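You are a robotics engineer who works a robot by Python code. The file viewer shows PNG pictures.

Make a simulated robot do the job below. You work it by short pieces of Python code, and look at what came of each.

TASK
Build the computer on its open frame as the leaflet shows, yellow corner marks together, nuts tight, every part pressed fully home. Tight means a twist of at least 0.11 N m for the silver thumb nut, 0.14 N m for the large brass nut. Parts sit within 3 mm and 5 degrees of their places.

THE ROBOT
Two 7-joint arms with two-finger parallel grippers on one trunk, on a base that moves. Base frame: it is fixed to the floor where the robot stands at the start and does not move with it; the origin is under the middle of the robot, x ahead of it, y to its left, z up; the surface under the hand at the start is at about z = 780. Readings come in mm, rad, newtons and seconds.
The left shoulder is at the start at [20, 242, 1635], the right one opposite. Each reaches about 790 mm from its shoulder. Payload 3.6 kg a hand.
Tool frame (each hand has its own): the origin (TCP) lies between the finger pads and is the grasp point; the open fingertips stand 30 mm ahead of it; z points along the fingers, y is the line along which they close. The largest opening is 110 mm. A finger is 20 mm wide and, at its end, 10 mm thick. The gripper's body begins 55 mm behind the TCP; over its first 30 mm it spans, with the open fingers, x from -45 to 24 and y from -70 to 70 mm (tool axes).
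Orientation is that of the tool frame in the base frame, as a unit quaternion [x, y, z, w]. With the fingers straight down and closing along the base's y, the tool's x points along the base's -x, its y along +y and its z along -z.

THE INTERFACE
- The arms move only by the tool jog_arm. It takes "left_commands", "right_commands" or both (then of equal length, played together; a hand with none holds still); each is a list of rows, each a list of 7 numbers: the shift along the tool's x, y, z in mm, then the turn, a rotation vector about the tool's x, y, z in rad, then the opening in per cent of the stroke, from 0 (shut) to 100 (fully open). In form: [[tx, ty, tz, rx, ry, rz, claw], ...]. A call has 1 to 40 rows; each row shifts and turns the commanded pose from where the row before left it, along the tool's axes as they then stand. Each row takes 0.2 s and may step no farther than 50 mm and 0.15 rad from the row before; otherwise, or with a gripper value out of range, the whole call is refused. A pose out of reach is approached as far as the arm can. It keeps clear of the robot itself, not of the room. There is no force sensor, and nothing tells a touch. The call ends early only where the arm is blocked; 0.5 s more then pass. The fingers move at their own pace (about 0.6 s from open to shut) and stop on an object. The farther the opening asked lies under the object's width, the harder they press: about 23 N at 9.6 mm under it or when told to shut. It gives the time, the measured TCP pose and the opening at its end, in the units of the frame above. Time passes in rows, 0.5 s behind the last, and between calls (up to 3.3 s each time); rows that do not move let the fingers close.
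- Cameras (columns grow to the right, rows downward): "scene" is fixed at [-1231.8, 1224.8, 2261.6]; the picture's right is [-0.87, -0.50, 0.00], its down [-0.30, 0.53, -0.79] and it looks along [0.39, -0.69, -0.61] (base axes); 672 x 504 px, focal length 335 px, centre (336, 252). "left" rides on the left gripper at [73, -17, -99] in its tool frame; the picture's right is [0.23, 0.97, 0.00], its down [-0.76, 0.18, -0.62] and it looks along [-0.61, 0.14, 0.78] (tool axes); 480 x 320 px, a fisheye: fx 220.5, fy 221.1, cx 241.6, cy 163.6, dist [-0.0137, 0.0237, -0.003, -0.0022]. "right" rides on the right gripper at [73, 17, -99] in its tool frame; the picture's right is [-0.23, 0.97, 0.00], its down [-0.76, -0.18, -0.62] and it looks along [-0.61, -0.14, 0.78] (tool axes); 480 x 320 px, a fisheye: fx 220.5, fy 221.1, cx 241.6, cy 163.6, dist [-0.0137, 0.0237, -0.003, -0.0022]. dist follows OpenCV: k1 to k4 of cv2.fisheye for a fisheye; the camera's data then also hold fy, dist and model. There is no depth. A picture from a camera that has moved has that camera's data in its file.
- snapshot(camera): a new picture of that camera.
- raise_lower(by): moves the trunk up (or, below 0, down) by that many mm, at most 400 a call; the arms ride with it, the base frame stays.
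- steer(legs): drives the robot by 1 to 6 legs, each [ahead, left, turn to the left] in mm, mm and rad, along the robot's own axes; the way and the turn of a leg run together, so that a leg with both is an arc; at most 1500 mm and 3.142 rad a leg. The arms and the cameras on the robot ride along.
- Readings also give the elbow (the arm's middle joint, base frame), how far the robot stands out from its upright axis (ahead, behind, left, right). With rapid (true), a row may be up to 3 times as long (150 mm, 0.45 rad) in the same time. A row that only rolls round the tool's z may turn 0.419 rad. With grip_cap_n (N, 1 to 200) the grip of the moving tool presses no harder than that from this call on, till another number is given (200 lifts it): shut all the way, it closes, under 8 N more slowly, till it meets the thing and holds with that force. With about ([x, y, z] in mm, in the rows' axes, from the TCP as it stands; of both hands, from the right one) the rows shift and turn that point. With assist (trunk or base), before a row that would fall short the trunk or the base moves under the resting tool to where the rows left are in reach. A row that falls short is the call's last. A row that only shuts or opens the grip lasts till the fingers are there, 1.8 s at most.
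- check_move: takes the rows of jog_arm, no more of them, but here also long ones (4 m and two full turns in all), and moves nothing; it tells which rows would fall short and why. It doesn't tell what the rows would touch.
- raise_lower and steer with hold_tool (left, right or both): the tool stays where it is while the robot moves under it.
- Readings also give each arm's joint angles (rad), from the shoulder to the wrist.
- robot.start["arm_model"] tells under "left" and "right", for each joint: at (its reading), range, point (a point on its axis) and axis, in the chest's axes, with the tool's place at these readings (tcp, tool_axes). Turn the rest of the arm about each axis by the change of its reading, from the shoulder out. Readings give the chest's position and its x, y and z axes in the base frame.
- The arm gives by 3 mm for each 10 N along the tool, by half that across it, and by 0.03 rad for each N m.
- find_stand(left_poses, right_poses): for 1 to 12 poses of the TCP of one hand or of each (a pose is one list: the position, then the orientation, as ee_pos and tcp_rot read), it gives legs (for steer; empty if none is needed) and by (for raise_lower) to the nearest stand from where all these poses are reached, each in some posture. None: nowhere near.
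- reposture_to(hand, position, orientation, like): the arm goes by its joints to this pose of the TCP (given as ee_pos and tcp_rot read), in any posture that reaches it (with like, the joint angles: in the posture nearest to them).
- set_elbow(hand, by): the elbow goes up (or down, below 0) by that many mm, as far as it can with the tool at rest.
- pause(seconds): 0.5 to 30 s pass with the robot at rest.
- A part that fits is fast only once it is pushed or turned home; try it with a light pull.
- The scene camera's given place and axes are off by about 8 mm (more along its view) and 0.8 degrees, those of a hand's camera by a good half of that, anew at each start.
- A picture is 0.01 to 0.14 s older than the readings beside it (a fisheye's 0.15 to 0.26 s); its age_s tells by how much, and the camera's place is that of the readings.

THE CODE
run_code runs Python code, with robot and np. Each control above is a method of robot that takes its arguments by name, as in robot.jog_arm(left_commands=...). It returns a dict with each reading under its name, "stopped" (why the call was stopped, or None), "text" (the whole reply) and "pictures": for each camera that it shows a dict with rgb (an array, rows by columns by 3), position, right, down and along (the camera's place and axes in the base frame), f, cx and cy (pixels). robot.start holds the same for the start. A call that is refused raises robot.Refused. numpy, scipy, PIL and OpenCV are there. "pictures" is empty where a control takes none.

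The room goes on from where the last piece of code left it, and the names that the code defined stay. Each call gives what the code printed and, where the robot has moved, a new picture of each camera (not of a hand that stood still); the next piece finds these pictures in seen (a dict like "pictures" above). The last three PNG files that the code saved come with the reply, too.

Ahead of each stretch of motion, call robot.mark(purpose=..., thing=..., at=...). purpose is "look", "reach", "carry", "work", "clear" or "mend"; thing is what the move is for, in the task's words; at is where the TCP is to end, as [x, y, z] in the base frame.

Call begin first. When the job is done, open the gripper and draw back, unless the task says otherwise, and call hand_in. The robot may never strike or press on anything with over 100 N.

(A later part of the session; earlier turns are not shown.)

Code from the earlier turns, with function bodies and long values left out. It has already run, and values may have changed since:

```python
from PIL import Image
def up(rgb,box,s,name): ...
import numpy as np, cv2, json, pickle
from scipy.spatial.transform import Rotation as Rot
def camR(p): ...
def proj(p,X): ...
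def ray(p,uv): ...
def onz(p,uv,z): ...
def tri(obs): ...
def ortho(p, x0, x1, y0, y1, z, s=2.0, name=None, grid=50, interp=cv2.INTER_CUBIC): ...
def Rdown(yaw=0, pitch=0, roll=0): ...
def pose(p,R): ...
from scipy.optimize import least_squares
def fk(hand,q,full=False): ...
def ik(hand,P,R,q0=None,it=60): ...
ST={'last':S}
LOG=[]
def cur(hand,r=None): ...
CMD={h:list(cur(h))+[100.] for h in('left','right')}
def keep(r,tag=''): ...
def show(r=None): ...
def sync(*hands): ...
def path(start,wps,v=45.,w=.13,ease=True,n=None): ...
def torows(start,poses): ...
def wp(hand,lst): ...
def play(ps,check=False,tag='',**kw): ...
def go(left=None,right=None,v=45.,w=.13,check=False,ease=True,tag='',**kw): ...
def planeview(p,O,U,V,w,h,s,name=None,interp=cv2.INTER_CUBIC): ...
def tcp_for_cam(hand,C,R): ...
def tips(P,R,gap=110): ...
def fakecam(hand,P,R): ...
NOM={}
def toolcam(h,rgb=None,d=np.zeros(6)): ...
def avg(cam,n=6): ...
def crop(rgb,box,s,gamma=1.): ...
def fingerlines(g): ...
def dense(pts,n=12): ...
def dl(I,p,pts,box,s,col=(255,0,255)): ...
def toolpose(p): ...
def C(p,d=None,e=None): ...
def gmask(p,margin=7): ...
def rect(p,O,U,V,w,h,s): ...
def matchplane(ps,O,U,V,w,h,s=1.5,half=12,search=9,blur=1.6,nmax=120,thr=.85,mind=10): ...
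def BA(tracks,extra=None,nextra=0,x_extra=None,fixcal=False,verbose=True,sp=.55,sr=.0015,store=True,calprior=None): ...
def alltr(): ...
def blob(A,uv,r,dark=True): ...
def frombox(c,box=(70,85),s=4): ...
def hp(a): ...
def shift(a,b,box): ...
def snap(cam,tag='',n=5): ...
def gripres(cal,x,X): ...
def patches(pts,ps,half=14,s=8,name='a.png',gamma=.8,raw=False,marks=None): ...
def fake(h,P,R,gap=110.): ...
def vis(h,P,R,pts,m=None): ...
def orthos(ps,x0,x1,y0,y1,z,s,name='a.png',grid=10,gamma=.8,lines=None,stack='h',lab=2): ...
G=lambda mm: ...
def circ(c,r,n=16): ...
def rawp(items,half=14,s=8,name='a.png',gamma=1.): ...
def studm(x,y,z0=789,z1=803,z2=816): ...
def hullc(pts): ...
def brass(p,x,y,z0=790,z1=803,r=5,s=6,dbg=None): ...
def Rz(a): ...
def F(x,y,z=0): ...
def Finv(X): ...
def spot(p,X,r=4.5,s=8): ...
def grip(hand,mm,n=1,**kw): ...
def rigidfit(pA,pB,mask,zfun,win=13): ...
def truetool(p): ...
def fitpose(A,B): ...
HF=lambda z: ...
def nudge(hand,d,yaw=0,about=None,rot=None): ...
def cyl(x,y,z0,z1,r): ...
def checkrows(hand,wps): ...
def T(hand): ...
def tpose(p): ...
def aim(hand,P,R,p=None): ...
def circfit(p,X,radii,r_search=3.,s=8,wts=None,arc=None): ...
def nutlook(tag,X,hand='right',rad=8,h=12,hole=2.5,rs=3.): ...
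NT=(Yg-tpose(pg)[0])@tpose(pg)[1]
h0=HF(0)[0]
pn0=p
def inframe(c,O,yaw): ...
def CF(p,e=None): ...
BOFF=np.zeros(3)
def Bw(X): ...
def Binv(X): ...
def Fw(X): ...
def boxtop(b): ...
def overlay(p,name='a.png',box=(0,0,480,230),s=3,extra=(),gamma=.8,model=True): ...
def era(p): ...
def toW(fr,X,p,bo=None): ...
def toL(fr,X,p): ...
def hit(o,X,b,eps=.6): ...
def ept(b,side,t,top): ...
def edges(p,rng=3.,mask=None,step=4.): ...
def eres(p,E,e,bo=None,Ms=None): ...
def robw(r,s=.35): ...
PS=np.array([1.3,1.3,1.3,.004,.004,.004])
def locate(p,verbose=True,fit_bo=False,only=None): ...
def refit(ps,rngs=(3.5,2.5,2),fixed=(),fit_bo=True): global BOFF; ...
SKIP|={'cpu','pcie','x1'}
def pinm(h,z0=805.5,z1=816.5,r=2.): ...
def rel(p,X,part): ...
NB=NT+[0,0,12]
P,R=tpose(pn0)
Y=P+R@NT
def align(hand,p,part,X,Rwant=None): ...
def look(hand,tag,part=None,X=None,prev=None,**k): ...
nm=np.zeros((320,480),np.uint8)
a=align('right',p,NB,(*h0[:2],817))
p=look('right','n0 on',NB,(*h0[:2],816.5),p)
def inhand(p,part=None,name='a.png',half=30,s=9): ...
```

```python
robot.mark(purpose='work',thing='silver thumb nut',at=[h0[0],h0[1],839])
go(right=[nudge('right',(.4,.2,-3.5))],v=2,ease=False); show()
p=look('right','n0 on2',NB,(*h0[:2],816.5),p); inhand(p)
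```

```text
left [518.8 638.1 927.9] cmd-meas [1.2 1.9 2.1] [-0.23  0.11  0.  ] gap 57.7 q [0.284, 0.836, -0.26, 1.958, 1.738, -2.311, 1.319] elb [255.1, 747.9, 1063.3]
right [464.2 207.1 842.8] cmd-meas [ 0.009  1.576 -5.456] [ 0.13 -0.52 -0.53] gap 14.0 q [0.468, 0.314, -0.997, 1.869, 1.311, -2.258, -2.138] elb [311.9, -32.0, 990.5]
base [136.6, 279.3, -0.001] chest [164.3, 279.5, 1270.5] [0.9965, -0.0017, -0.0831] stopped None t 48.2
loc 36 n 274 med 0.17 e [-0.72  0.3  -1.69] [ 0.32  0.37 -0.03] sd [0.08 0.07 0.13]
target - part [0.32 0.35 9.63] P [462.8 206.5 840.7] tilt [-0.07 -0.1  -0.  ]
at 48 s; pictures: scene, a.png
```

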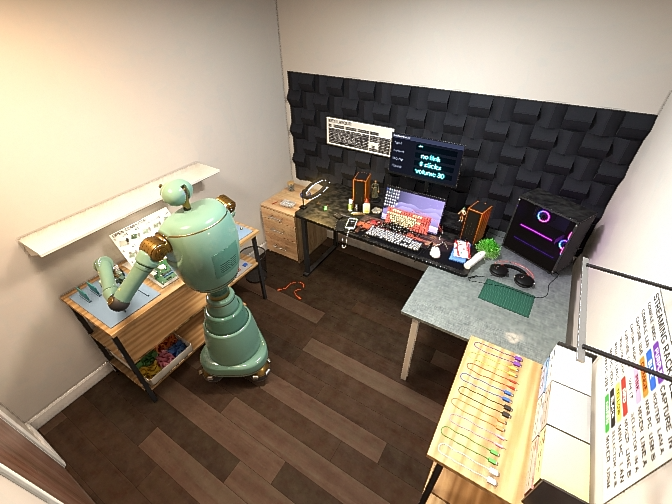

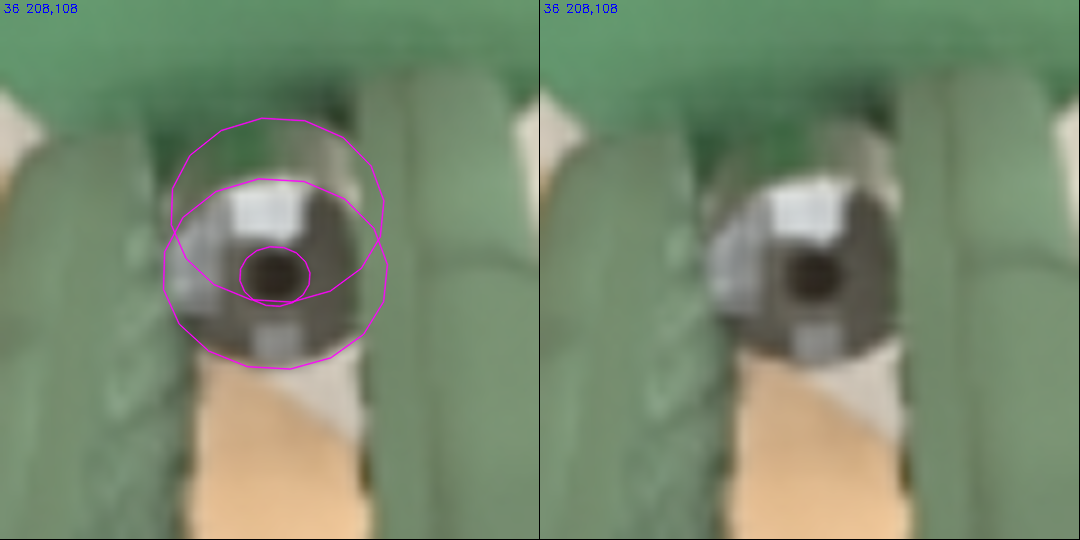

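```python
def spinposes(hand,deg,dz=0.,g=None,step=22.,start=None):
    P,R,g0=start or CMD[hand]; k=int(np.ceil(abs(deg)/step)); w=[.5]+[1.]*max(k-1,1)+[.5]; ts=np.cumsum(w)/np.sum(w)
    return [(P+R[:,2]*(-dz*t),R@Rot.from_rotvec([0,0,np.radians(deg*t)]).as_matrix(),g0 if g is None else g) for t in ts]
def yawof(R): return np.degrees(np.arctan2(-R[1,0],-R[0,0]))
def st(hand='right'):
    r=ST['last']; p,R=cur(hand); d=np.degrees(Rot.from_matrix(CMD[hand][1]@R.T).as_rotvec())
    print(hand,p,'yaw %.1f'%yawof(R),'c-m',(CMD[hand][0]-p).round(1),d.round(2),'gap',r[hand+'_finger_gap'],'q7',r[hand+'_joint angles'][6],'bow',r['chest axes'][0][2],r['stopped'])
ps=spinposes('right',140)
print(np.round(torows(CMD['right'],ps),3))
play({'right':ps}); st(); p=look('right','n0 t1',NB,(*h0[:2],816.5),p); inhand(p,name='b.png')
play({'right':spinposes('right',135)}); st(); p=look('right','n0 t2',NB,(*h0[:2],816.5),p); inhand(p)
```

```text
[[ 0.     0.     0.     0.    -0.     0.175  0.   ]
 [ 0.     0.     0.    -0.    -0.     0.349  0.   ]
 [ 0.     0.     0.    -0.     0.     0.349  0.   ]
 [ 0.     0.     0.    -0.     0.     0.349  0.   ]
 [ 0.     0.     0.     0.     0.     0.349  0.   ]
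 [ 0.     0.     0.    -0.     0.     0.349  0.   ]
 [ 0.     0.     0.     0.     0.     0.349  0.   ]
 [ 0.     0.     0.    -0.    -0.     0.175  0.   ]]
right [464.2 207.2 842.4] yaw 89.7 c-m [ 0.   1.5 -5.1] [ 0.19 -0.45  0.1 ] gap 14.0 q7 -0.108 bow -0.083 None
loc 37 n 129 med 0.65 e [ 0.29 -0.56 -1.89] [-0.09  0.08  0.56] sd [0.16 0.17 0.3 ]
target - part [-0.69  0.18 10.29] P [463.5 207.5 840. ] tilt [0.4  0.25 0.  ]
right [463.3 207.4 841.2] yaw -45.0 c-m [ 0.9  1.3 -3.9] [ 0.08 -0.24 -0.2 ] gap 14.0 q7 2.251 bow -0.0832 None
loc 38 n 242 med 0.46 e [ 0.85  0.45 -1.73] [-0.41  0.    0.47] sd [0.1  0.11 0.15]
target - part [-1.2   0.07 11.36] P [464.3 207.4 839. ] tilt [0.73 0.53 0.  ]
at 52 s; pictures: scene, right, b.png, a.png
```

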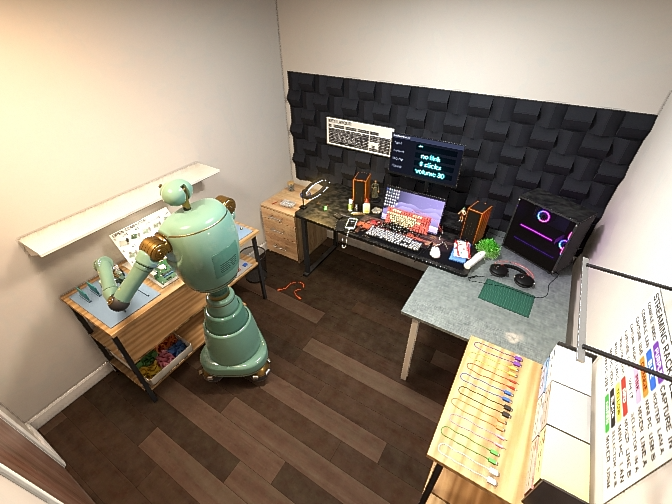

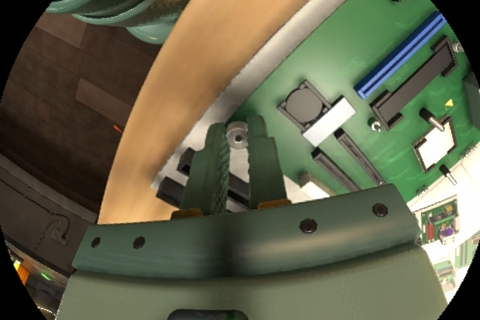

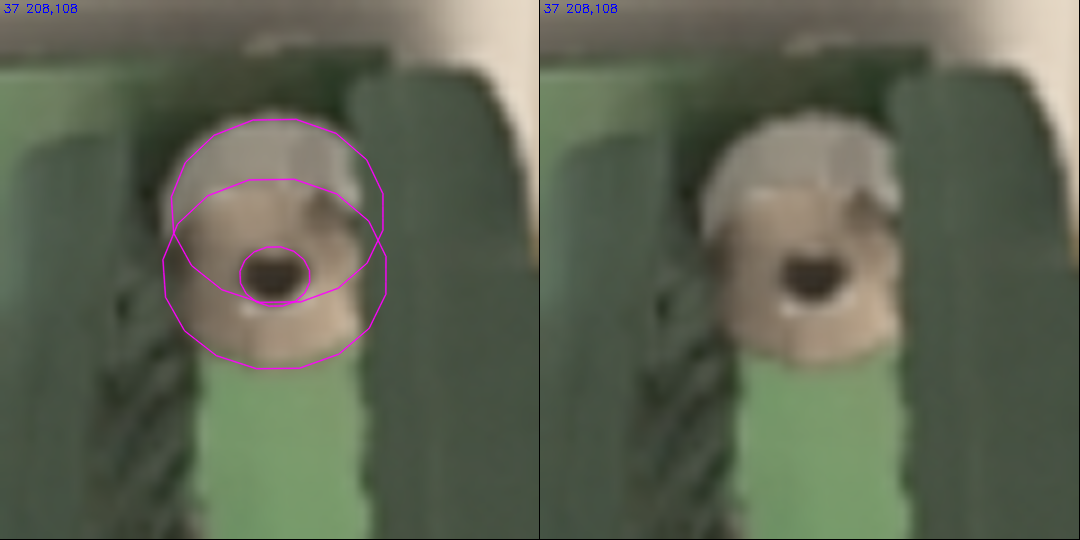

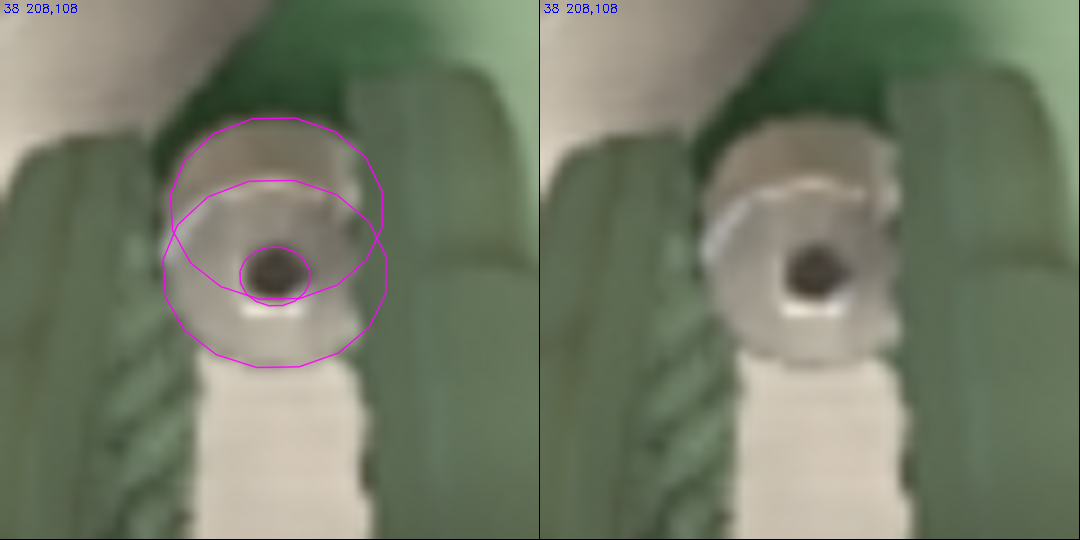

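```python
play({'right':spinposes('right',35,dz=-.3)}); st()
pa=snap('right','n0 t3')
grip('right',24); st()
pb=snap('right','n0 rel')
def relrot(pa,pb,zf=806):
    """camera yaw change between two near-identical views, from far scene features"""
    m=((gmask(pa,8)|gmask(pb,8))==0).astype(np.uint8); m[100:170,200:275]=0
    A=np.clip(hp(pa['rgb'])*300+128,0,255).astype(np.uint8); B=np.clip(hp(pb['rgb'])*300+128,0,255).astype(np.uint8)
    pts=cv2.goodFeaturesToTrack(A,200,.05,6,mask=m,blockSize=5); q,s_,_=cv2.calcOpticalFlowPyrLK(A,B,pts,None,winSize=(13,13),maxLevel=1)
    c=C(pa); pts,q=pts[s_[:,0]>0,0],q[s_[:,0]>0,0]
    d=np.array([ray(c,u) for u in pts]); k=d[:,2]<-.3; X=np.array([onz(c,u,zf) for u in pts[k]]); q=q[k]
    ok=(X[:,0]>390)&(X[:,0]<720); X,q=X[ok],q[ok]; P,R=tpose(pa)
    def f(x): return (proj(c,(X-P-x[:3])@Rot.from_rotvec(x[3:]/200).as_matrix()+P)-q).ravel()
    s=least_squares(f,np.zeros(6),loss='soft_l1',f_scale=.15); print('hand moved',s.x[:3].round(2),'turned',np.degrees(s.x[3:]/200).round(2),'n',len(X)); return s.x
relrot(pa,pb); inhand(pb)
```

```text
right [463.3 207.5 841.1] yaw -80.2 c-m [ 0.9  1.2 -4.1] [ 0.32 -0.41 -0.04] gap 14.0 q7 2.857 bow -0.0832 None
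right [464.2 208.5 840.4] yaw -80.2 c-m [ 0.   0.2 -3.4] [ 0.23 -0.33 -0.04] gap 24.0 q7 2.855 bow -0.0835 None
hand moved [ 0.23  0.53 -1.16] turned [-0.1   0.33 -0.72] n 53
at 54 s; pictures: scene, right, a.png
```

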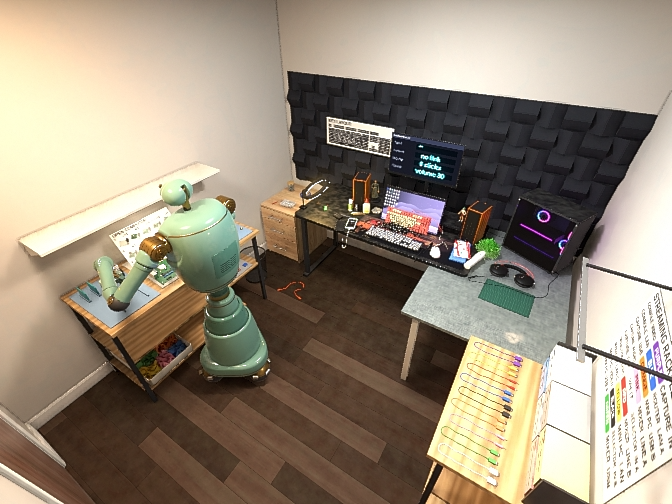

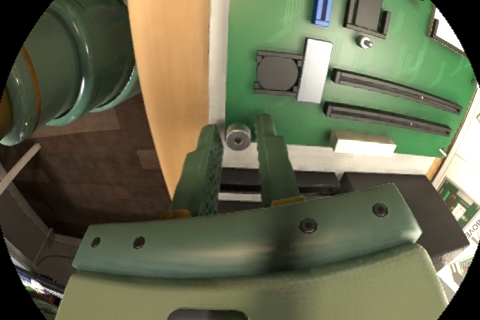

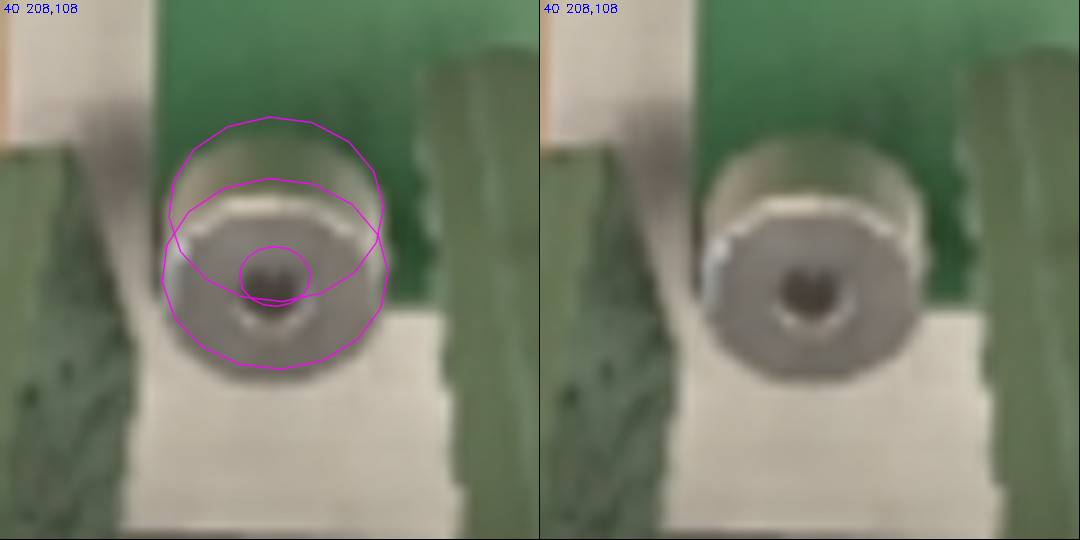

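```python
def locate2(p,verbose=True,sb=(1,1,.4)):
    """camera pose and board offset together"""
    e=p.get('e',np.zeros(6)).copy(); global BOFF; b0=BOFF.copy(); keepb=BOFF.copy()
    for rng in(4,3,2.5,1.8):
        p['e']=e; E=edges(p,rng)
        def f(x):
            r,w=eres(p,E,x[:6]*PS,x[6:]); return np.r_[robw(r,.35 if rng<3 else .8)*w,x[:6],(x[6:]-b0)/np.array(sb)]
        s=least_squares(f,np.r_[e/PS,BOFF]); e=s.x[:6]*PS; BOFF=s.x[6:].copy()
    p['e']=e; r,w=eres(p,E,e); bo=BOFF.copy(); BOFF=keepb
    if verbose: print('loc2',p['id'],p['tag'],'n',len(r),'med',np.median(np.abs(r)).round(2),'e',e[:3].round(2),np.degrees(e[3:]).round(2),'board',bo.round(2),'P',tpose(p)[0].round(1))
    return bo
for i in range(33,41):
    q=LOG[i]; q['mask']=nm; q['e']=np.zeros(6) if i>36 else q['e']; locate2(q)
Image.fromarray(np.vstack([overlay(LOG[37],None),overlay(LOG[40],None)])).save('a.png')
```

```text
loc2 33 n0 over n 301 med 0.15 e [-0.26  0.45 -1.58] [-0.07  0.52 -0.03] board [0.37 0.08 0.26] P [463.  205.4 869. ]
loc2 34 n0 low n 297 med 0.15 e [-0.14  0.35 -0.53] [0.14 0.28 0.08] board [0.52 0.02 0.13] P [462.5 207.9 852.6]
loc2 35 n0 on n 286 med 0.15 e [-0.65  0.68 -0.79] [ 0.17  0.3  -0.01] board [0.56 0.08 0.08] P [462.1 207.  843.7]
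loc2 36 n0 on2 n 276 med 0.13 e [-0.78  1.03 -1.45] [ 0.13  0.34 -0.06] board [0.58 0.1  0.07] P [462.8 207.2 841. ]
loc2 37 n0 t1 n 156 med 0.66 e [ 0.06 -0.83  1.82] [ 0.22 -0.35  0.34] board [ 2.03 -1.64  0.92] P [463.3 207.2 843.8]
loc2 38 n0 t2 n 244 med 0.41 e [ 0.6   0.98 -1.62] [-0.57 -0.05  0.51] board [ 0.25 -0.03  0.05] P [464.1 208.  839.1]
loc2 39 n0 t3 n 268 med 0.25 e [ 0.02  1.2  -0.5 ] [0.03 0.28 0.49] board [0.45 0.81 0.34] P [463.7 207.9 840.8]
loc2 40 n0 rel n 306 med 0.27 e [-0.28  0.36 -1.03] [ 0.02  0.28 -0.03] board [0.14 0.84 0.44] P [463.7 208.2 838.8]
at 54 s; pictures: a.png
```

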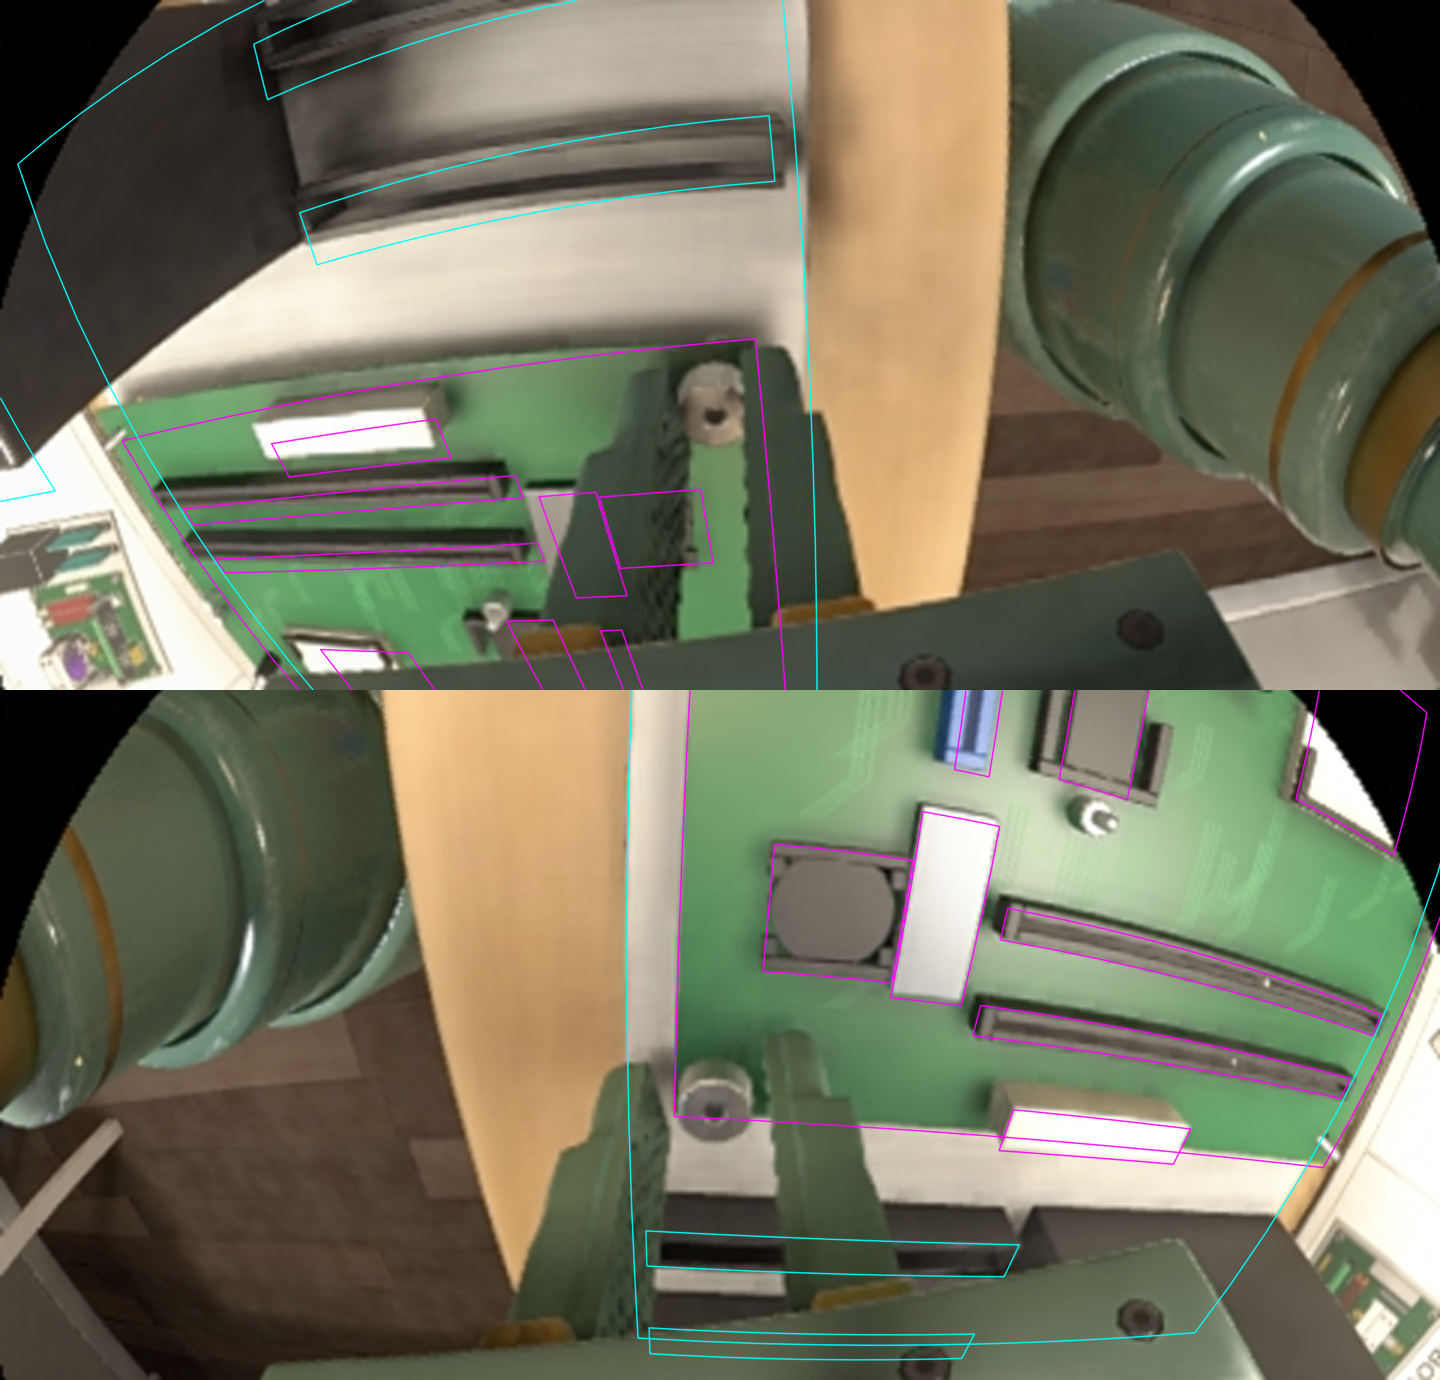

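```python
for i in range(4):
    r=robot.snapshot(camera='right'); q=r['pictures']['right']; print(r['taken'],r['text'][:200],q['age_s'],q['position'])
print(ST['last']['clock'],pb['position'],pb['age_s'],pa['age_s'])
pc=snap('right','n0 rest'); relrot(pb,pc)
print(ST['last']['pictures'].keys())
Image.fromarray(np.vstack([crop(LOG[39]['rgb'],(200,0,480,180),4),crop(pc['rgb'],(200,0,480,180),4)])).save('a.png')
```

```text
taken 0.184 [467.1 284.1 937.5]
 taken 0.184 [467.1 284.1 937.5]
 taken 0.184 [467.1 284.1 937.5]
 taken 0.184 [467.1 284.1 937.5]
53.7 [467.1 284.1 937.5] 0.184 0.166
hand moved [-0.  0. -0.] turned [ 0. -0. -0.] n 55
dict_keys([])
at 54 s; pictures: a.png
```

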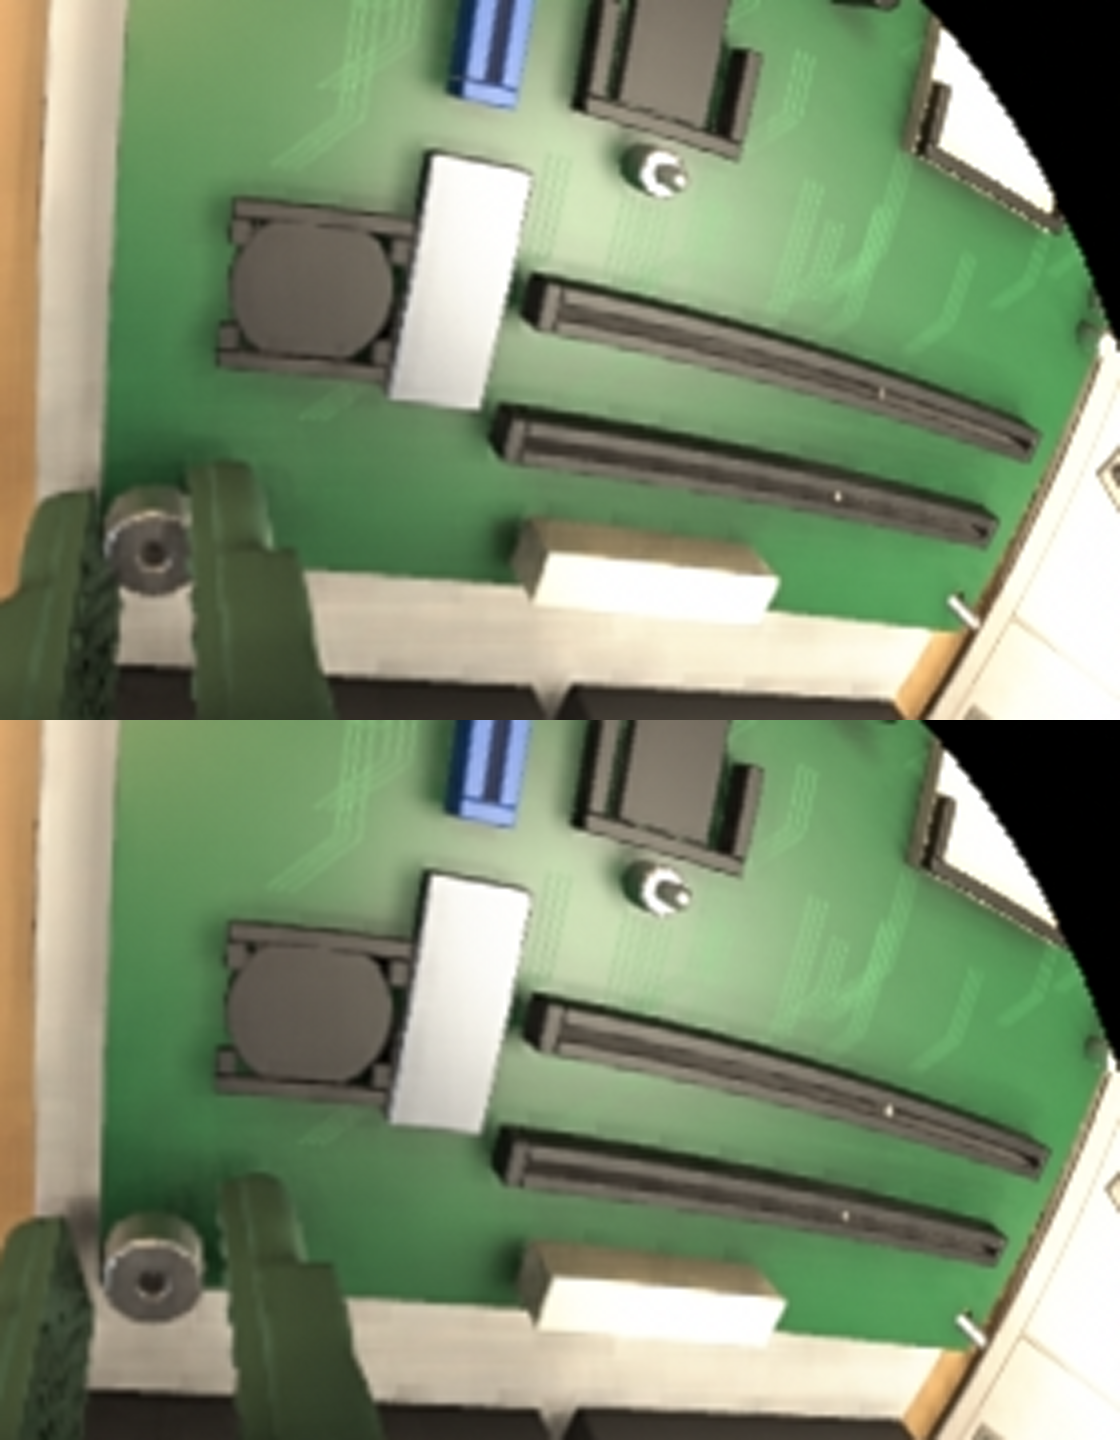

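```python
def snap(cam,tag='',n=5):
    rs=[robot.snapshot(camera=cam)['pictures'][cam] for _ in range(n)]; p=dict(rs[-1])
    p['rgb']=np.clip(np.mean([r['rgb'].astype(float) for r in rs],0)+.5,0,255).astype(np.uint8)
    if cam!='scene':
        rr=ST['last']; p['cam']=cam; p['tcp'],p['Rt']=cur(cam,rr); p['gap']=rr[cam+'_finger_gap']; p['tag']=tag; p['id']=len(LOG); p['cmd']=(CMD[cam][0].copy(),CMD[cam][1].copy()); LOG.append(p)
    return p
def go(left=None,right=None,v=45.,w=.13,check=False,ease=True,tag='',hold=2,**kw):
    ps={h:path(CMD[h],wp(h,l),v,w,ease) for h,l in(('left',left),('right',right)) if l}
    n=max(len(x) for x in ps.values())
    for h in ps: ps[h]=ps[h]+[ps[h][-1]]*(n-len(ps[h])+(0 if check else hold))
    return play(ps,check,tag,**kw)
def spin(hand,deg,dz=0,hold=2,**k):
    ps=spinposes(hand,deg,dz,**k); return play({hand:ps+[ps[-1]]*hold})
spin('right',-320); st()
p=snap('right','n0 back'); p['mask']=nm; locate2(p)
Y=circfit(p,(*h0[:2],817),[7.7,2.5]); P,R=tpose(p); print(Y,(Y-P)@R); inhand(p,(Y-P)@R)
```

```text
right [463.5 207.4 841.4] yaw -120.0 c-m [ 0.7  1.3 -4.4] [ 0.09 -0.24 -0.23] gap 24.0 q7 -2.229 bow -0.083 None
loc2 42 n0 back n 283 med 0.17 e [-0.21 -0.45 -2.58] [ 0.14  0.35 -0.17] board [0.45 0.05 0.28] P [463.1 206.2 838.6]
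[462.346 206.66  817.   ] [-0.025 -0.933 21.614]
at 57 s; pictures: scene, right, a.png
```

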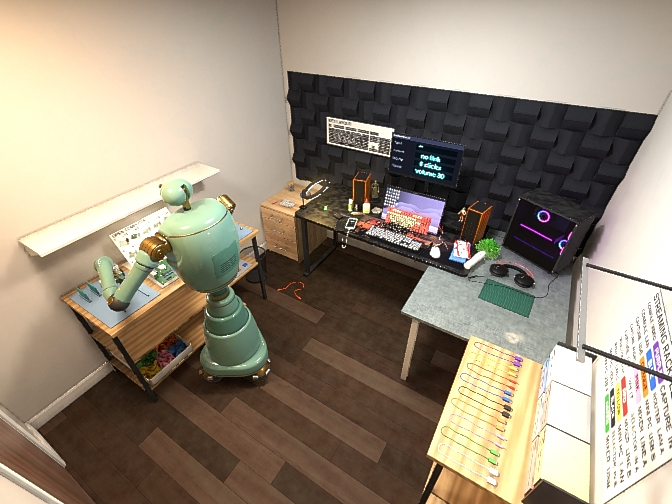

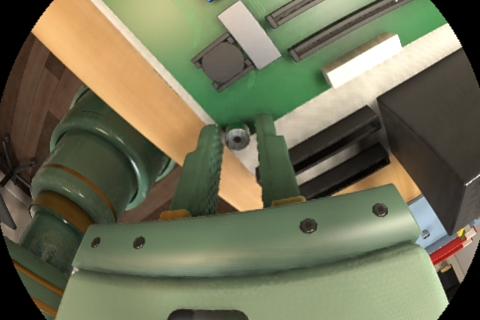

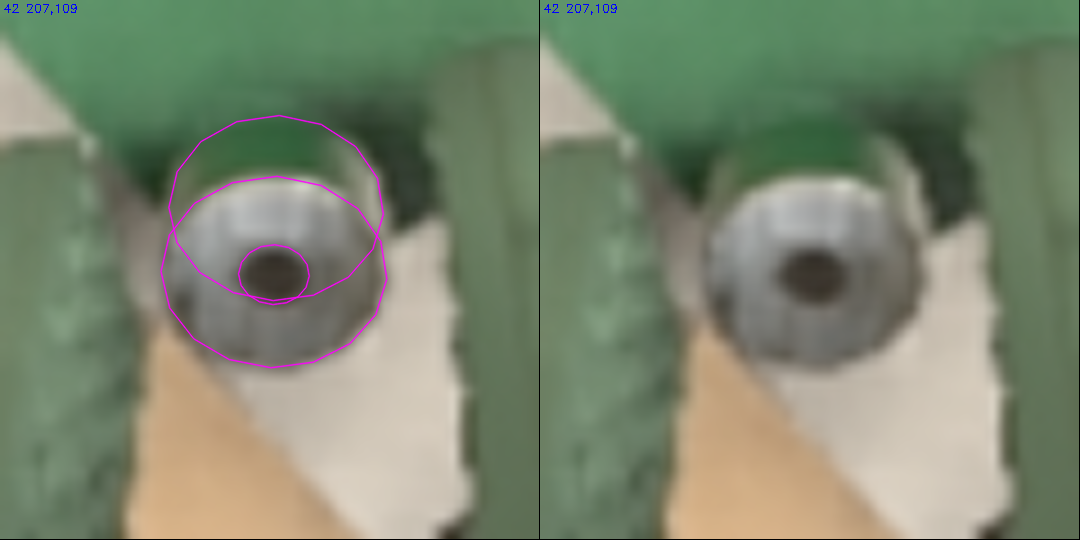

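```python
def nutrep(tag,h,ztop,prev=None):
    p=snap('right',tag); p['mask']=nm
    if prev is not None: p['e']=prev['e'].copy()
    locate(p,verbose=False); P,R=tpose(p); Y=circfit(p,(*h[:2],ztop),[7.7,2.5]); yt=(Y-P)@R
    uv=proj(C(p),Y); Rc=CMD['right'][1]
    print(tag,'P',P.round(1),'read z',p['tcp'][2],'cmd z %.1f'%CMD['right'][0][2],'yaw cmd %.2f'%yawof(Rc),'read-cmd %.2f cam-cmd %.2f vis-cmd %.2f'%tuple((a-yawof(Rc)+180)%360-180 for a in(yawof(p['Rt']),yawof(camR(p)@NOM['right'][1].T),yawof(R))),'uv',uv.round(1),'nut',(Y-[*h[:2],0]).round(1),'gap',p['gap'],'bow',ST['last']['chest axes'][0][2])
    return p
BOFF=np.array([.45,.05,.2])
grip('right',0,n=2); p=nutrep('grip',h0,817,p)
for k in range(2):
    spin('right',70,dz=-.4); p=nutrep('t%d'%k,h0,817,p)
```

```text
grip P [462.6 206.5 838.6] read z 841.2 cmd z 837.0 yaw cmd -120.22 read-cmd 0.23 cam-cmd 0.08 vis-cmd 0.19 uv [237.6 139.1] nut [ -1.   -0.5 817. ] gap 14.1 bow -0.0828
t0 P [461.6 206.3 837.6] read z 840.3 cmd z 836.6 yaw cmd 169.77 read-cmd -0.10 cam-cmd -0.12 vis-cmd 0.07 uv [237.6 138.5] nut [ -0.6  -0.6 817. ] gap 14.0 bow -0.0829
t1 P [463.3 210.2 838. ] read z 840.2 cmd z 836.2 yaw cmd 99.77 read-cmd -0.12 cam-cmd -0.00 vis-cmd -0.10 uv [237.8 139.2] nut [  0.5   3.  817. ] gap 14.0 bow -0.0834
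at 61 s; pictures: scene, right
```

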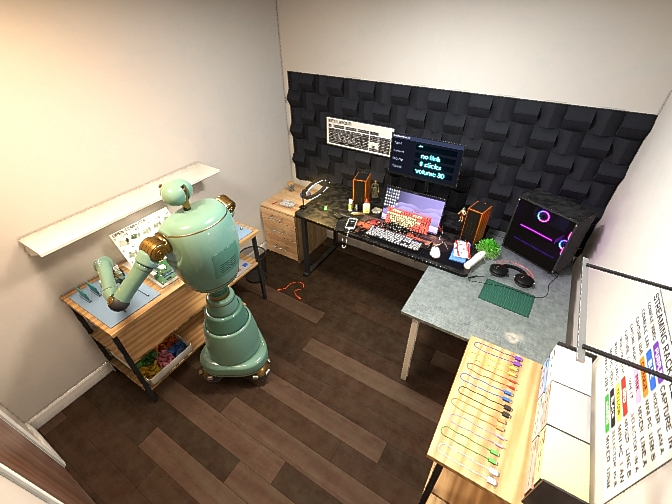

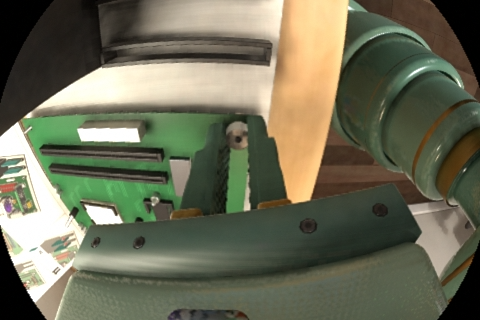

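```python
for k in range(2,4):
    spin('right',88,dz=-.5); p['e']=p['e']*0+[0,0,-2.3,0,0,0]; p=nutrep('t%d'%k,h0,816,p)
pa=p
grip('right',24,n=2); pb=nutrep('rel',h0,816,p); relrot(pa,pb)
Image.fromarray(np.vstack([overlay(LOG[45],None),overlay(pb,None)])).save('a.png')
```

```text
t2 P [463.8 207.8 837.9] read z 840.0 cmd z 835.7 yaw cmd 11.78 read-cmd 0.16 cam-cmd -0.07 vis-cmd -0.13 uv [237.5 139.1] nut [  1.2   0.1 816. ] gap 14.0 bow -0.0838
t3 P [463.6 206.9 838.2] read z 839.3 cmd z 835.2 yaw cmd -76.23 read-cmd -0.22 cam-cmd -0.36 vis-cmd -0.23 uv [237.5 139. ] nut [ -0.1  -1.  816. ] gap 14.0 bow -0.0834
rel P [463.4 206.7 836.5] read z 837.7 cmd z 835.2 yaw cmd -76.23 read-cmd 0.03 cam-cmd 0.23 vis-cmd 0.10 uv [238.  139.8] nut [  0.1  -0.7 816. ] gap 24.3 bow -0.0836
hand moved [-0.09 -0.17 -1.36] turned [-0.07  0.03  0.36] n 58
at 65 s; pictures: scene, right, a.png
```

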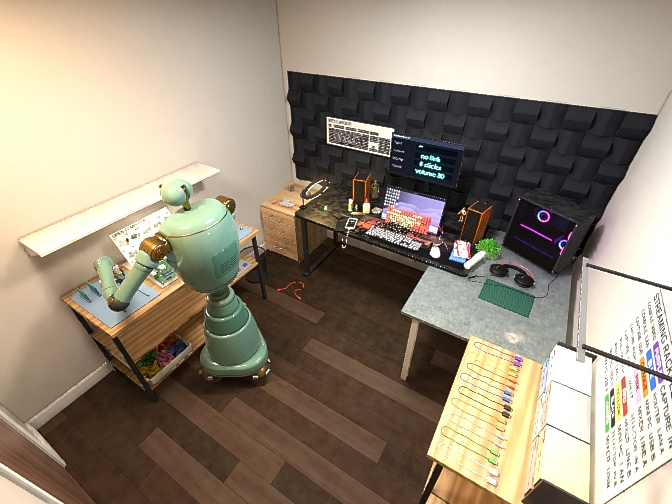

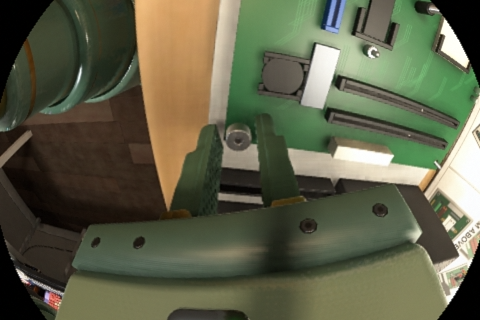

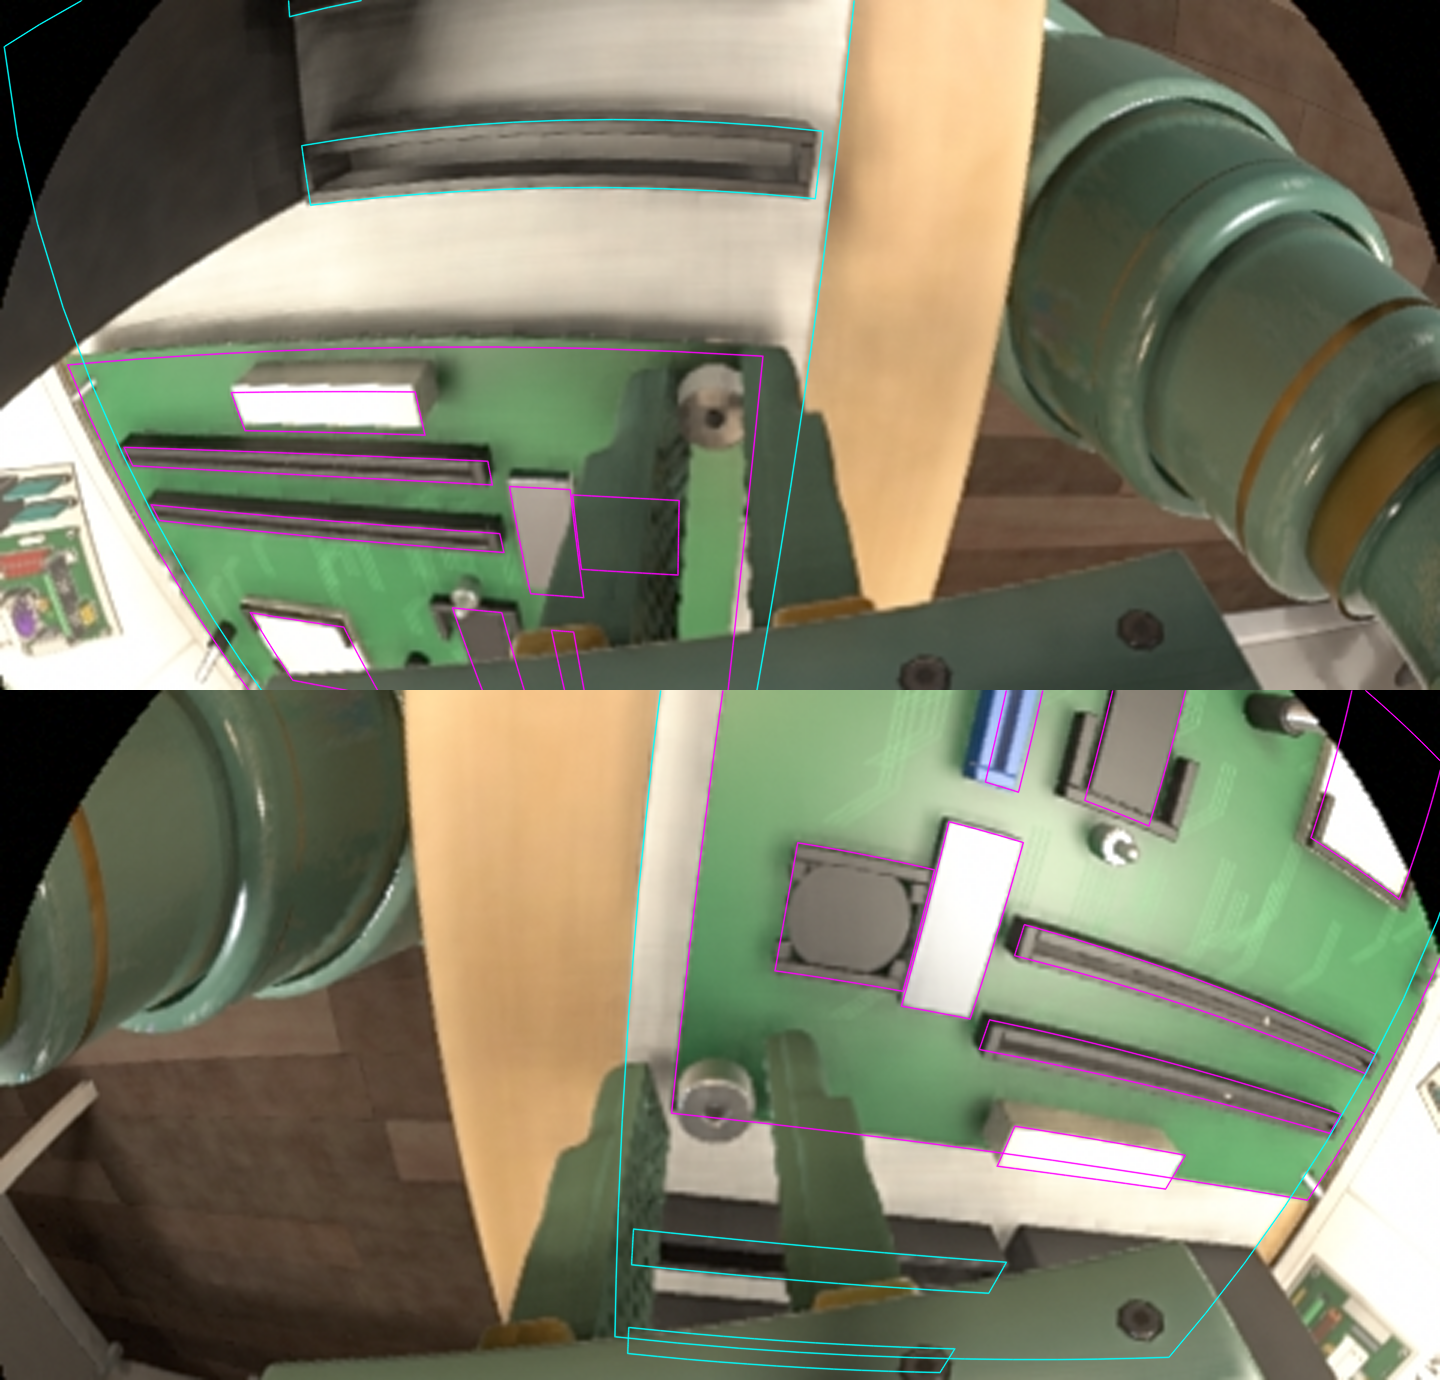

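```python
spin('right',-316,dz=3.0,hold=0)
grip('right',0,n=1); 
play({'right':[tuple(CMD['right'])]}); 
p['e']=np.array([0,0,-2.3,0,0,0.]); p=nutrep('grip',h0,816,p)
for k in range(2):
    spin('right',70,dz=-.8); p['e']=np.array([0,0,-2.,0,0,0.]); p=nutrep('t%d'%k,h0,816,p)
inhand(p)
```

```text
grip P [462.7 206.6 839.8] read z 840.7 cmd z 838.2 yaw cmd -120.22 read-cmd 0.32 cam-cmd 0.21 vis-cmd 0.19 uv [237.7 137.4] nut [ -1.   -0.5 816. ] gap 14.3 bow -0.0833
t0 P [462.4 207.7 840.2] read z 840.8 cmd z 837.4 yaw cmd 169.77 read-cmd 0.24 cam-cmd 0.27 vis-cmd 0.61 uv [237.5 137.3] nut [ -0.8   1.1 816. ] gap 14.3 bow -0.0832
t1 P [463.3 210.4 838.8] read z 840.6 cmd z 836.6 yaw cmd 99.77 read-cmd -0.12 cam-cmd -0.16 vis-cmd -0.01 uv [237.5 137.6] nut [  0.7   3.  816. ] gap 14.3 bow -0.083
at 73 s; pictures: scene, right, a.png
```

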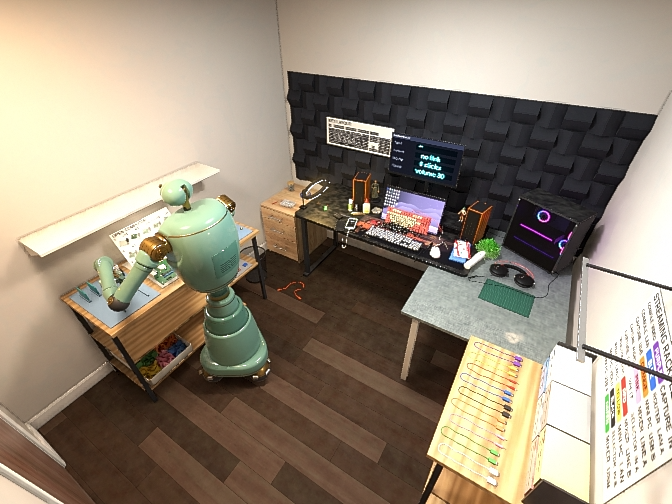

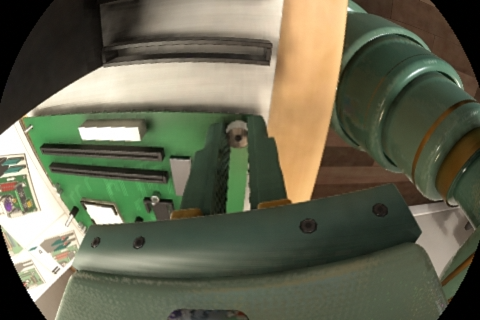

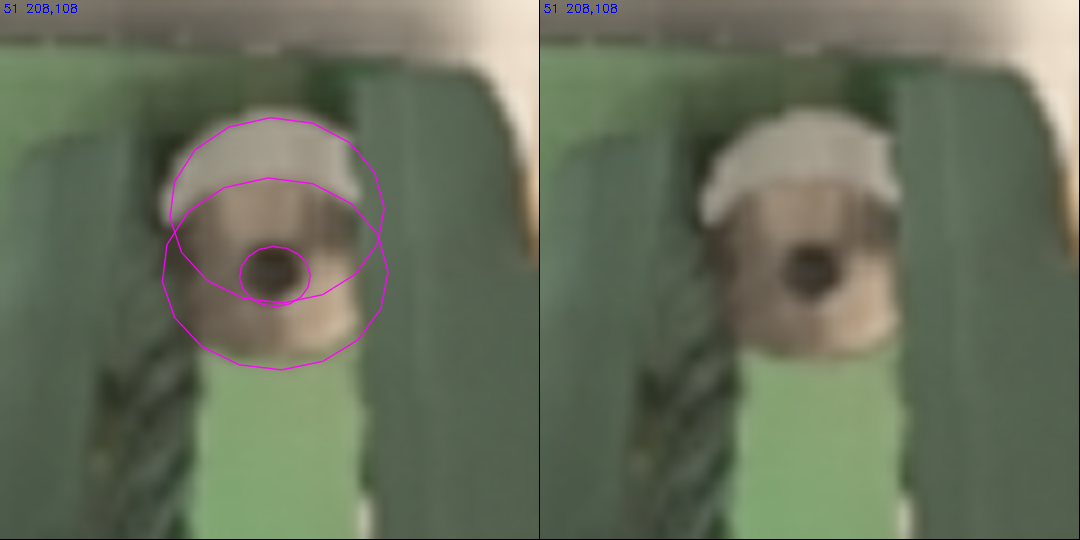

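```python
print([(q['id'],q['tag']) for q in LOG[42:]])
def nutdz(pa,pb,h,z=816.5,rad=7.7,hole=2.5):
    x=relrot(pa,pb); ca=C(pa); P,R=tpose(pa)
    Ya=circfit(pa,(*h[:2],z),[rad,hole]); ub=proj(C(pb),circfit(pb,(*h[:2],z),[rad,hole]))
    def f(d): return proj(ca,(Ya+[0,0,d[0]]-P-x[:3])@Rot.from_rotvec(x[3:]/200).as_matrix()+P)-ub
    s=least_squares(f,[0.]); print('   nut dz',s.x.round(2),s.fun.round(2)); return s.x[0]
for a,b in((43,49),(44,50),(45,51)): nutdz(LOG[a],LOG[b],h0)
```

```text
[(42, 'n0 back'), (43, 'grip'), (44, 't0'), (45, 't1'), (46, 't2'), (47, 't3'), (48, 'rel'), (49, 'grip'), (50, 't0'), (51, 't1')]
hand moved [-0.09  0.05  0.89] turned [ 0.04 -0.2   0.05] n 50
   nut dz [-1.05] [-0.05 -0.  ]
hand moved [-0.    0.04  1.14] turned [-0.08 -0.16  0.09] n 73
   nut dz [-0.52] [-0.02 -0.  ]
hand moved [ 0.05 -0.18  1.2 ] turned [-0.19  0.02  0.23] n 41
   nut dz [-0.85] [0.32 0.01]
at 73 s; pictures: none, as the robot has not moved
```

```python
spin('right',88,dz=-.2); p['e']=np.array([0,0,-2.,0,0,0.]); p=nutrep('t2',h0,816,p); nutdz(LOG[46],p,h0)
```

```text
t2 P [463.8 208.  839. ] read z 840.4 cmd z 836.4 yaw cmd 11.78 read-cmd 0.04 cam-cmd 0.05 vis-cmd -0.03 uv [237.6 137.9] nut [  1.    0.2 816. ] gap 14.3 bow -0.083
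hand moved [0.   0.08 0.99] turned [-0.2  -0.02  0.14] n 41
   nut dz [-0.61] [0.06 0.  ]
at 74 s; pictures: scene, right
```

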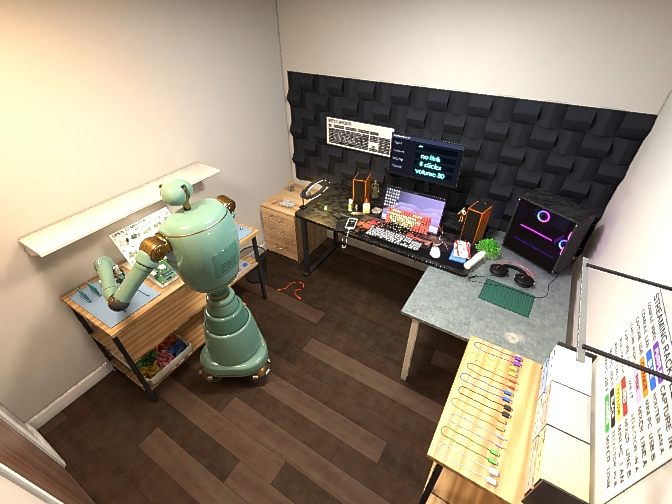

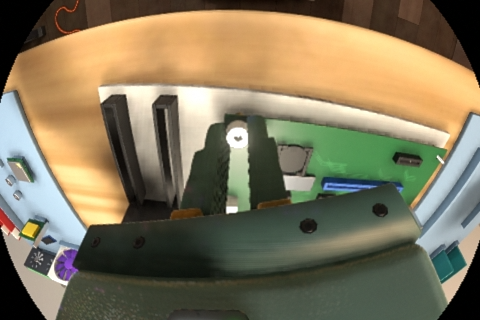

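```python
spin('right',88,dz=-.2); p['e']=np.array([0,0,-2.,0,0,0.]); pa=nutrep('t3',h0,816,p); nutdz(LOG[47],pa,h0)
grip('right',24,n=2); pb=nutrep('rel',h0,816,pa); relrot(pa,pb); nutdz(LOG[48],pb,h0); nutdz(LOG[41],pb,h0) if False else None
Image.fromarray(np.hstack([crop(q['rgb'],(212,110,262,165),10,.7) for q in(LOG[41],LOG[48],pb)])).save('a.png')
```

```text
t3 P [463.6 206.9 839.2] read z 840.0 cmd z 836.2 yaw cmd -76.23 read-cmd -0.13 cam-cmd -0.24 vis-cmd -0.06 uv [237.4 137.5] nut [ -0.2  -0.4 816. ] gap 14.3 bow -0.0831
hand moved [ 0.09 -0.12  1.05] turned [0.21 0.14 0.2 ] n 58
   nut dz [-0.77] [0.13 0.  ]
rel P [463.7 206.9 837.5] read z 840.2 cmd z 836.2 yaw cmd -76.23 read-cmd 0.20 cam-cmd 0.29 vis-cmd 0.14 uv [237.8 139. ] nut [  0.2  -0.4 816. ] gap 24.1 bow -0.0833
hand moved [ 0.03  0.02 -1.47] turned [0.01 0.04 0.21] n 59
hand moved [0.2  0.13 0.83] turned [0.24 0.12 0.02] n 56
   nut dz [-0.54] [-0.07 -0.  ]
at 77 s; pictures: scene, right, a.png
```

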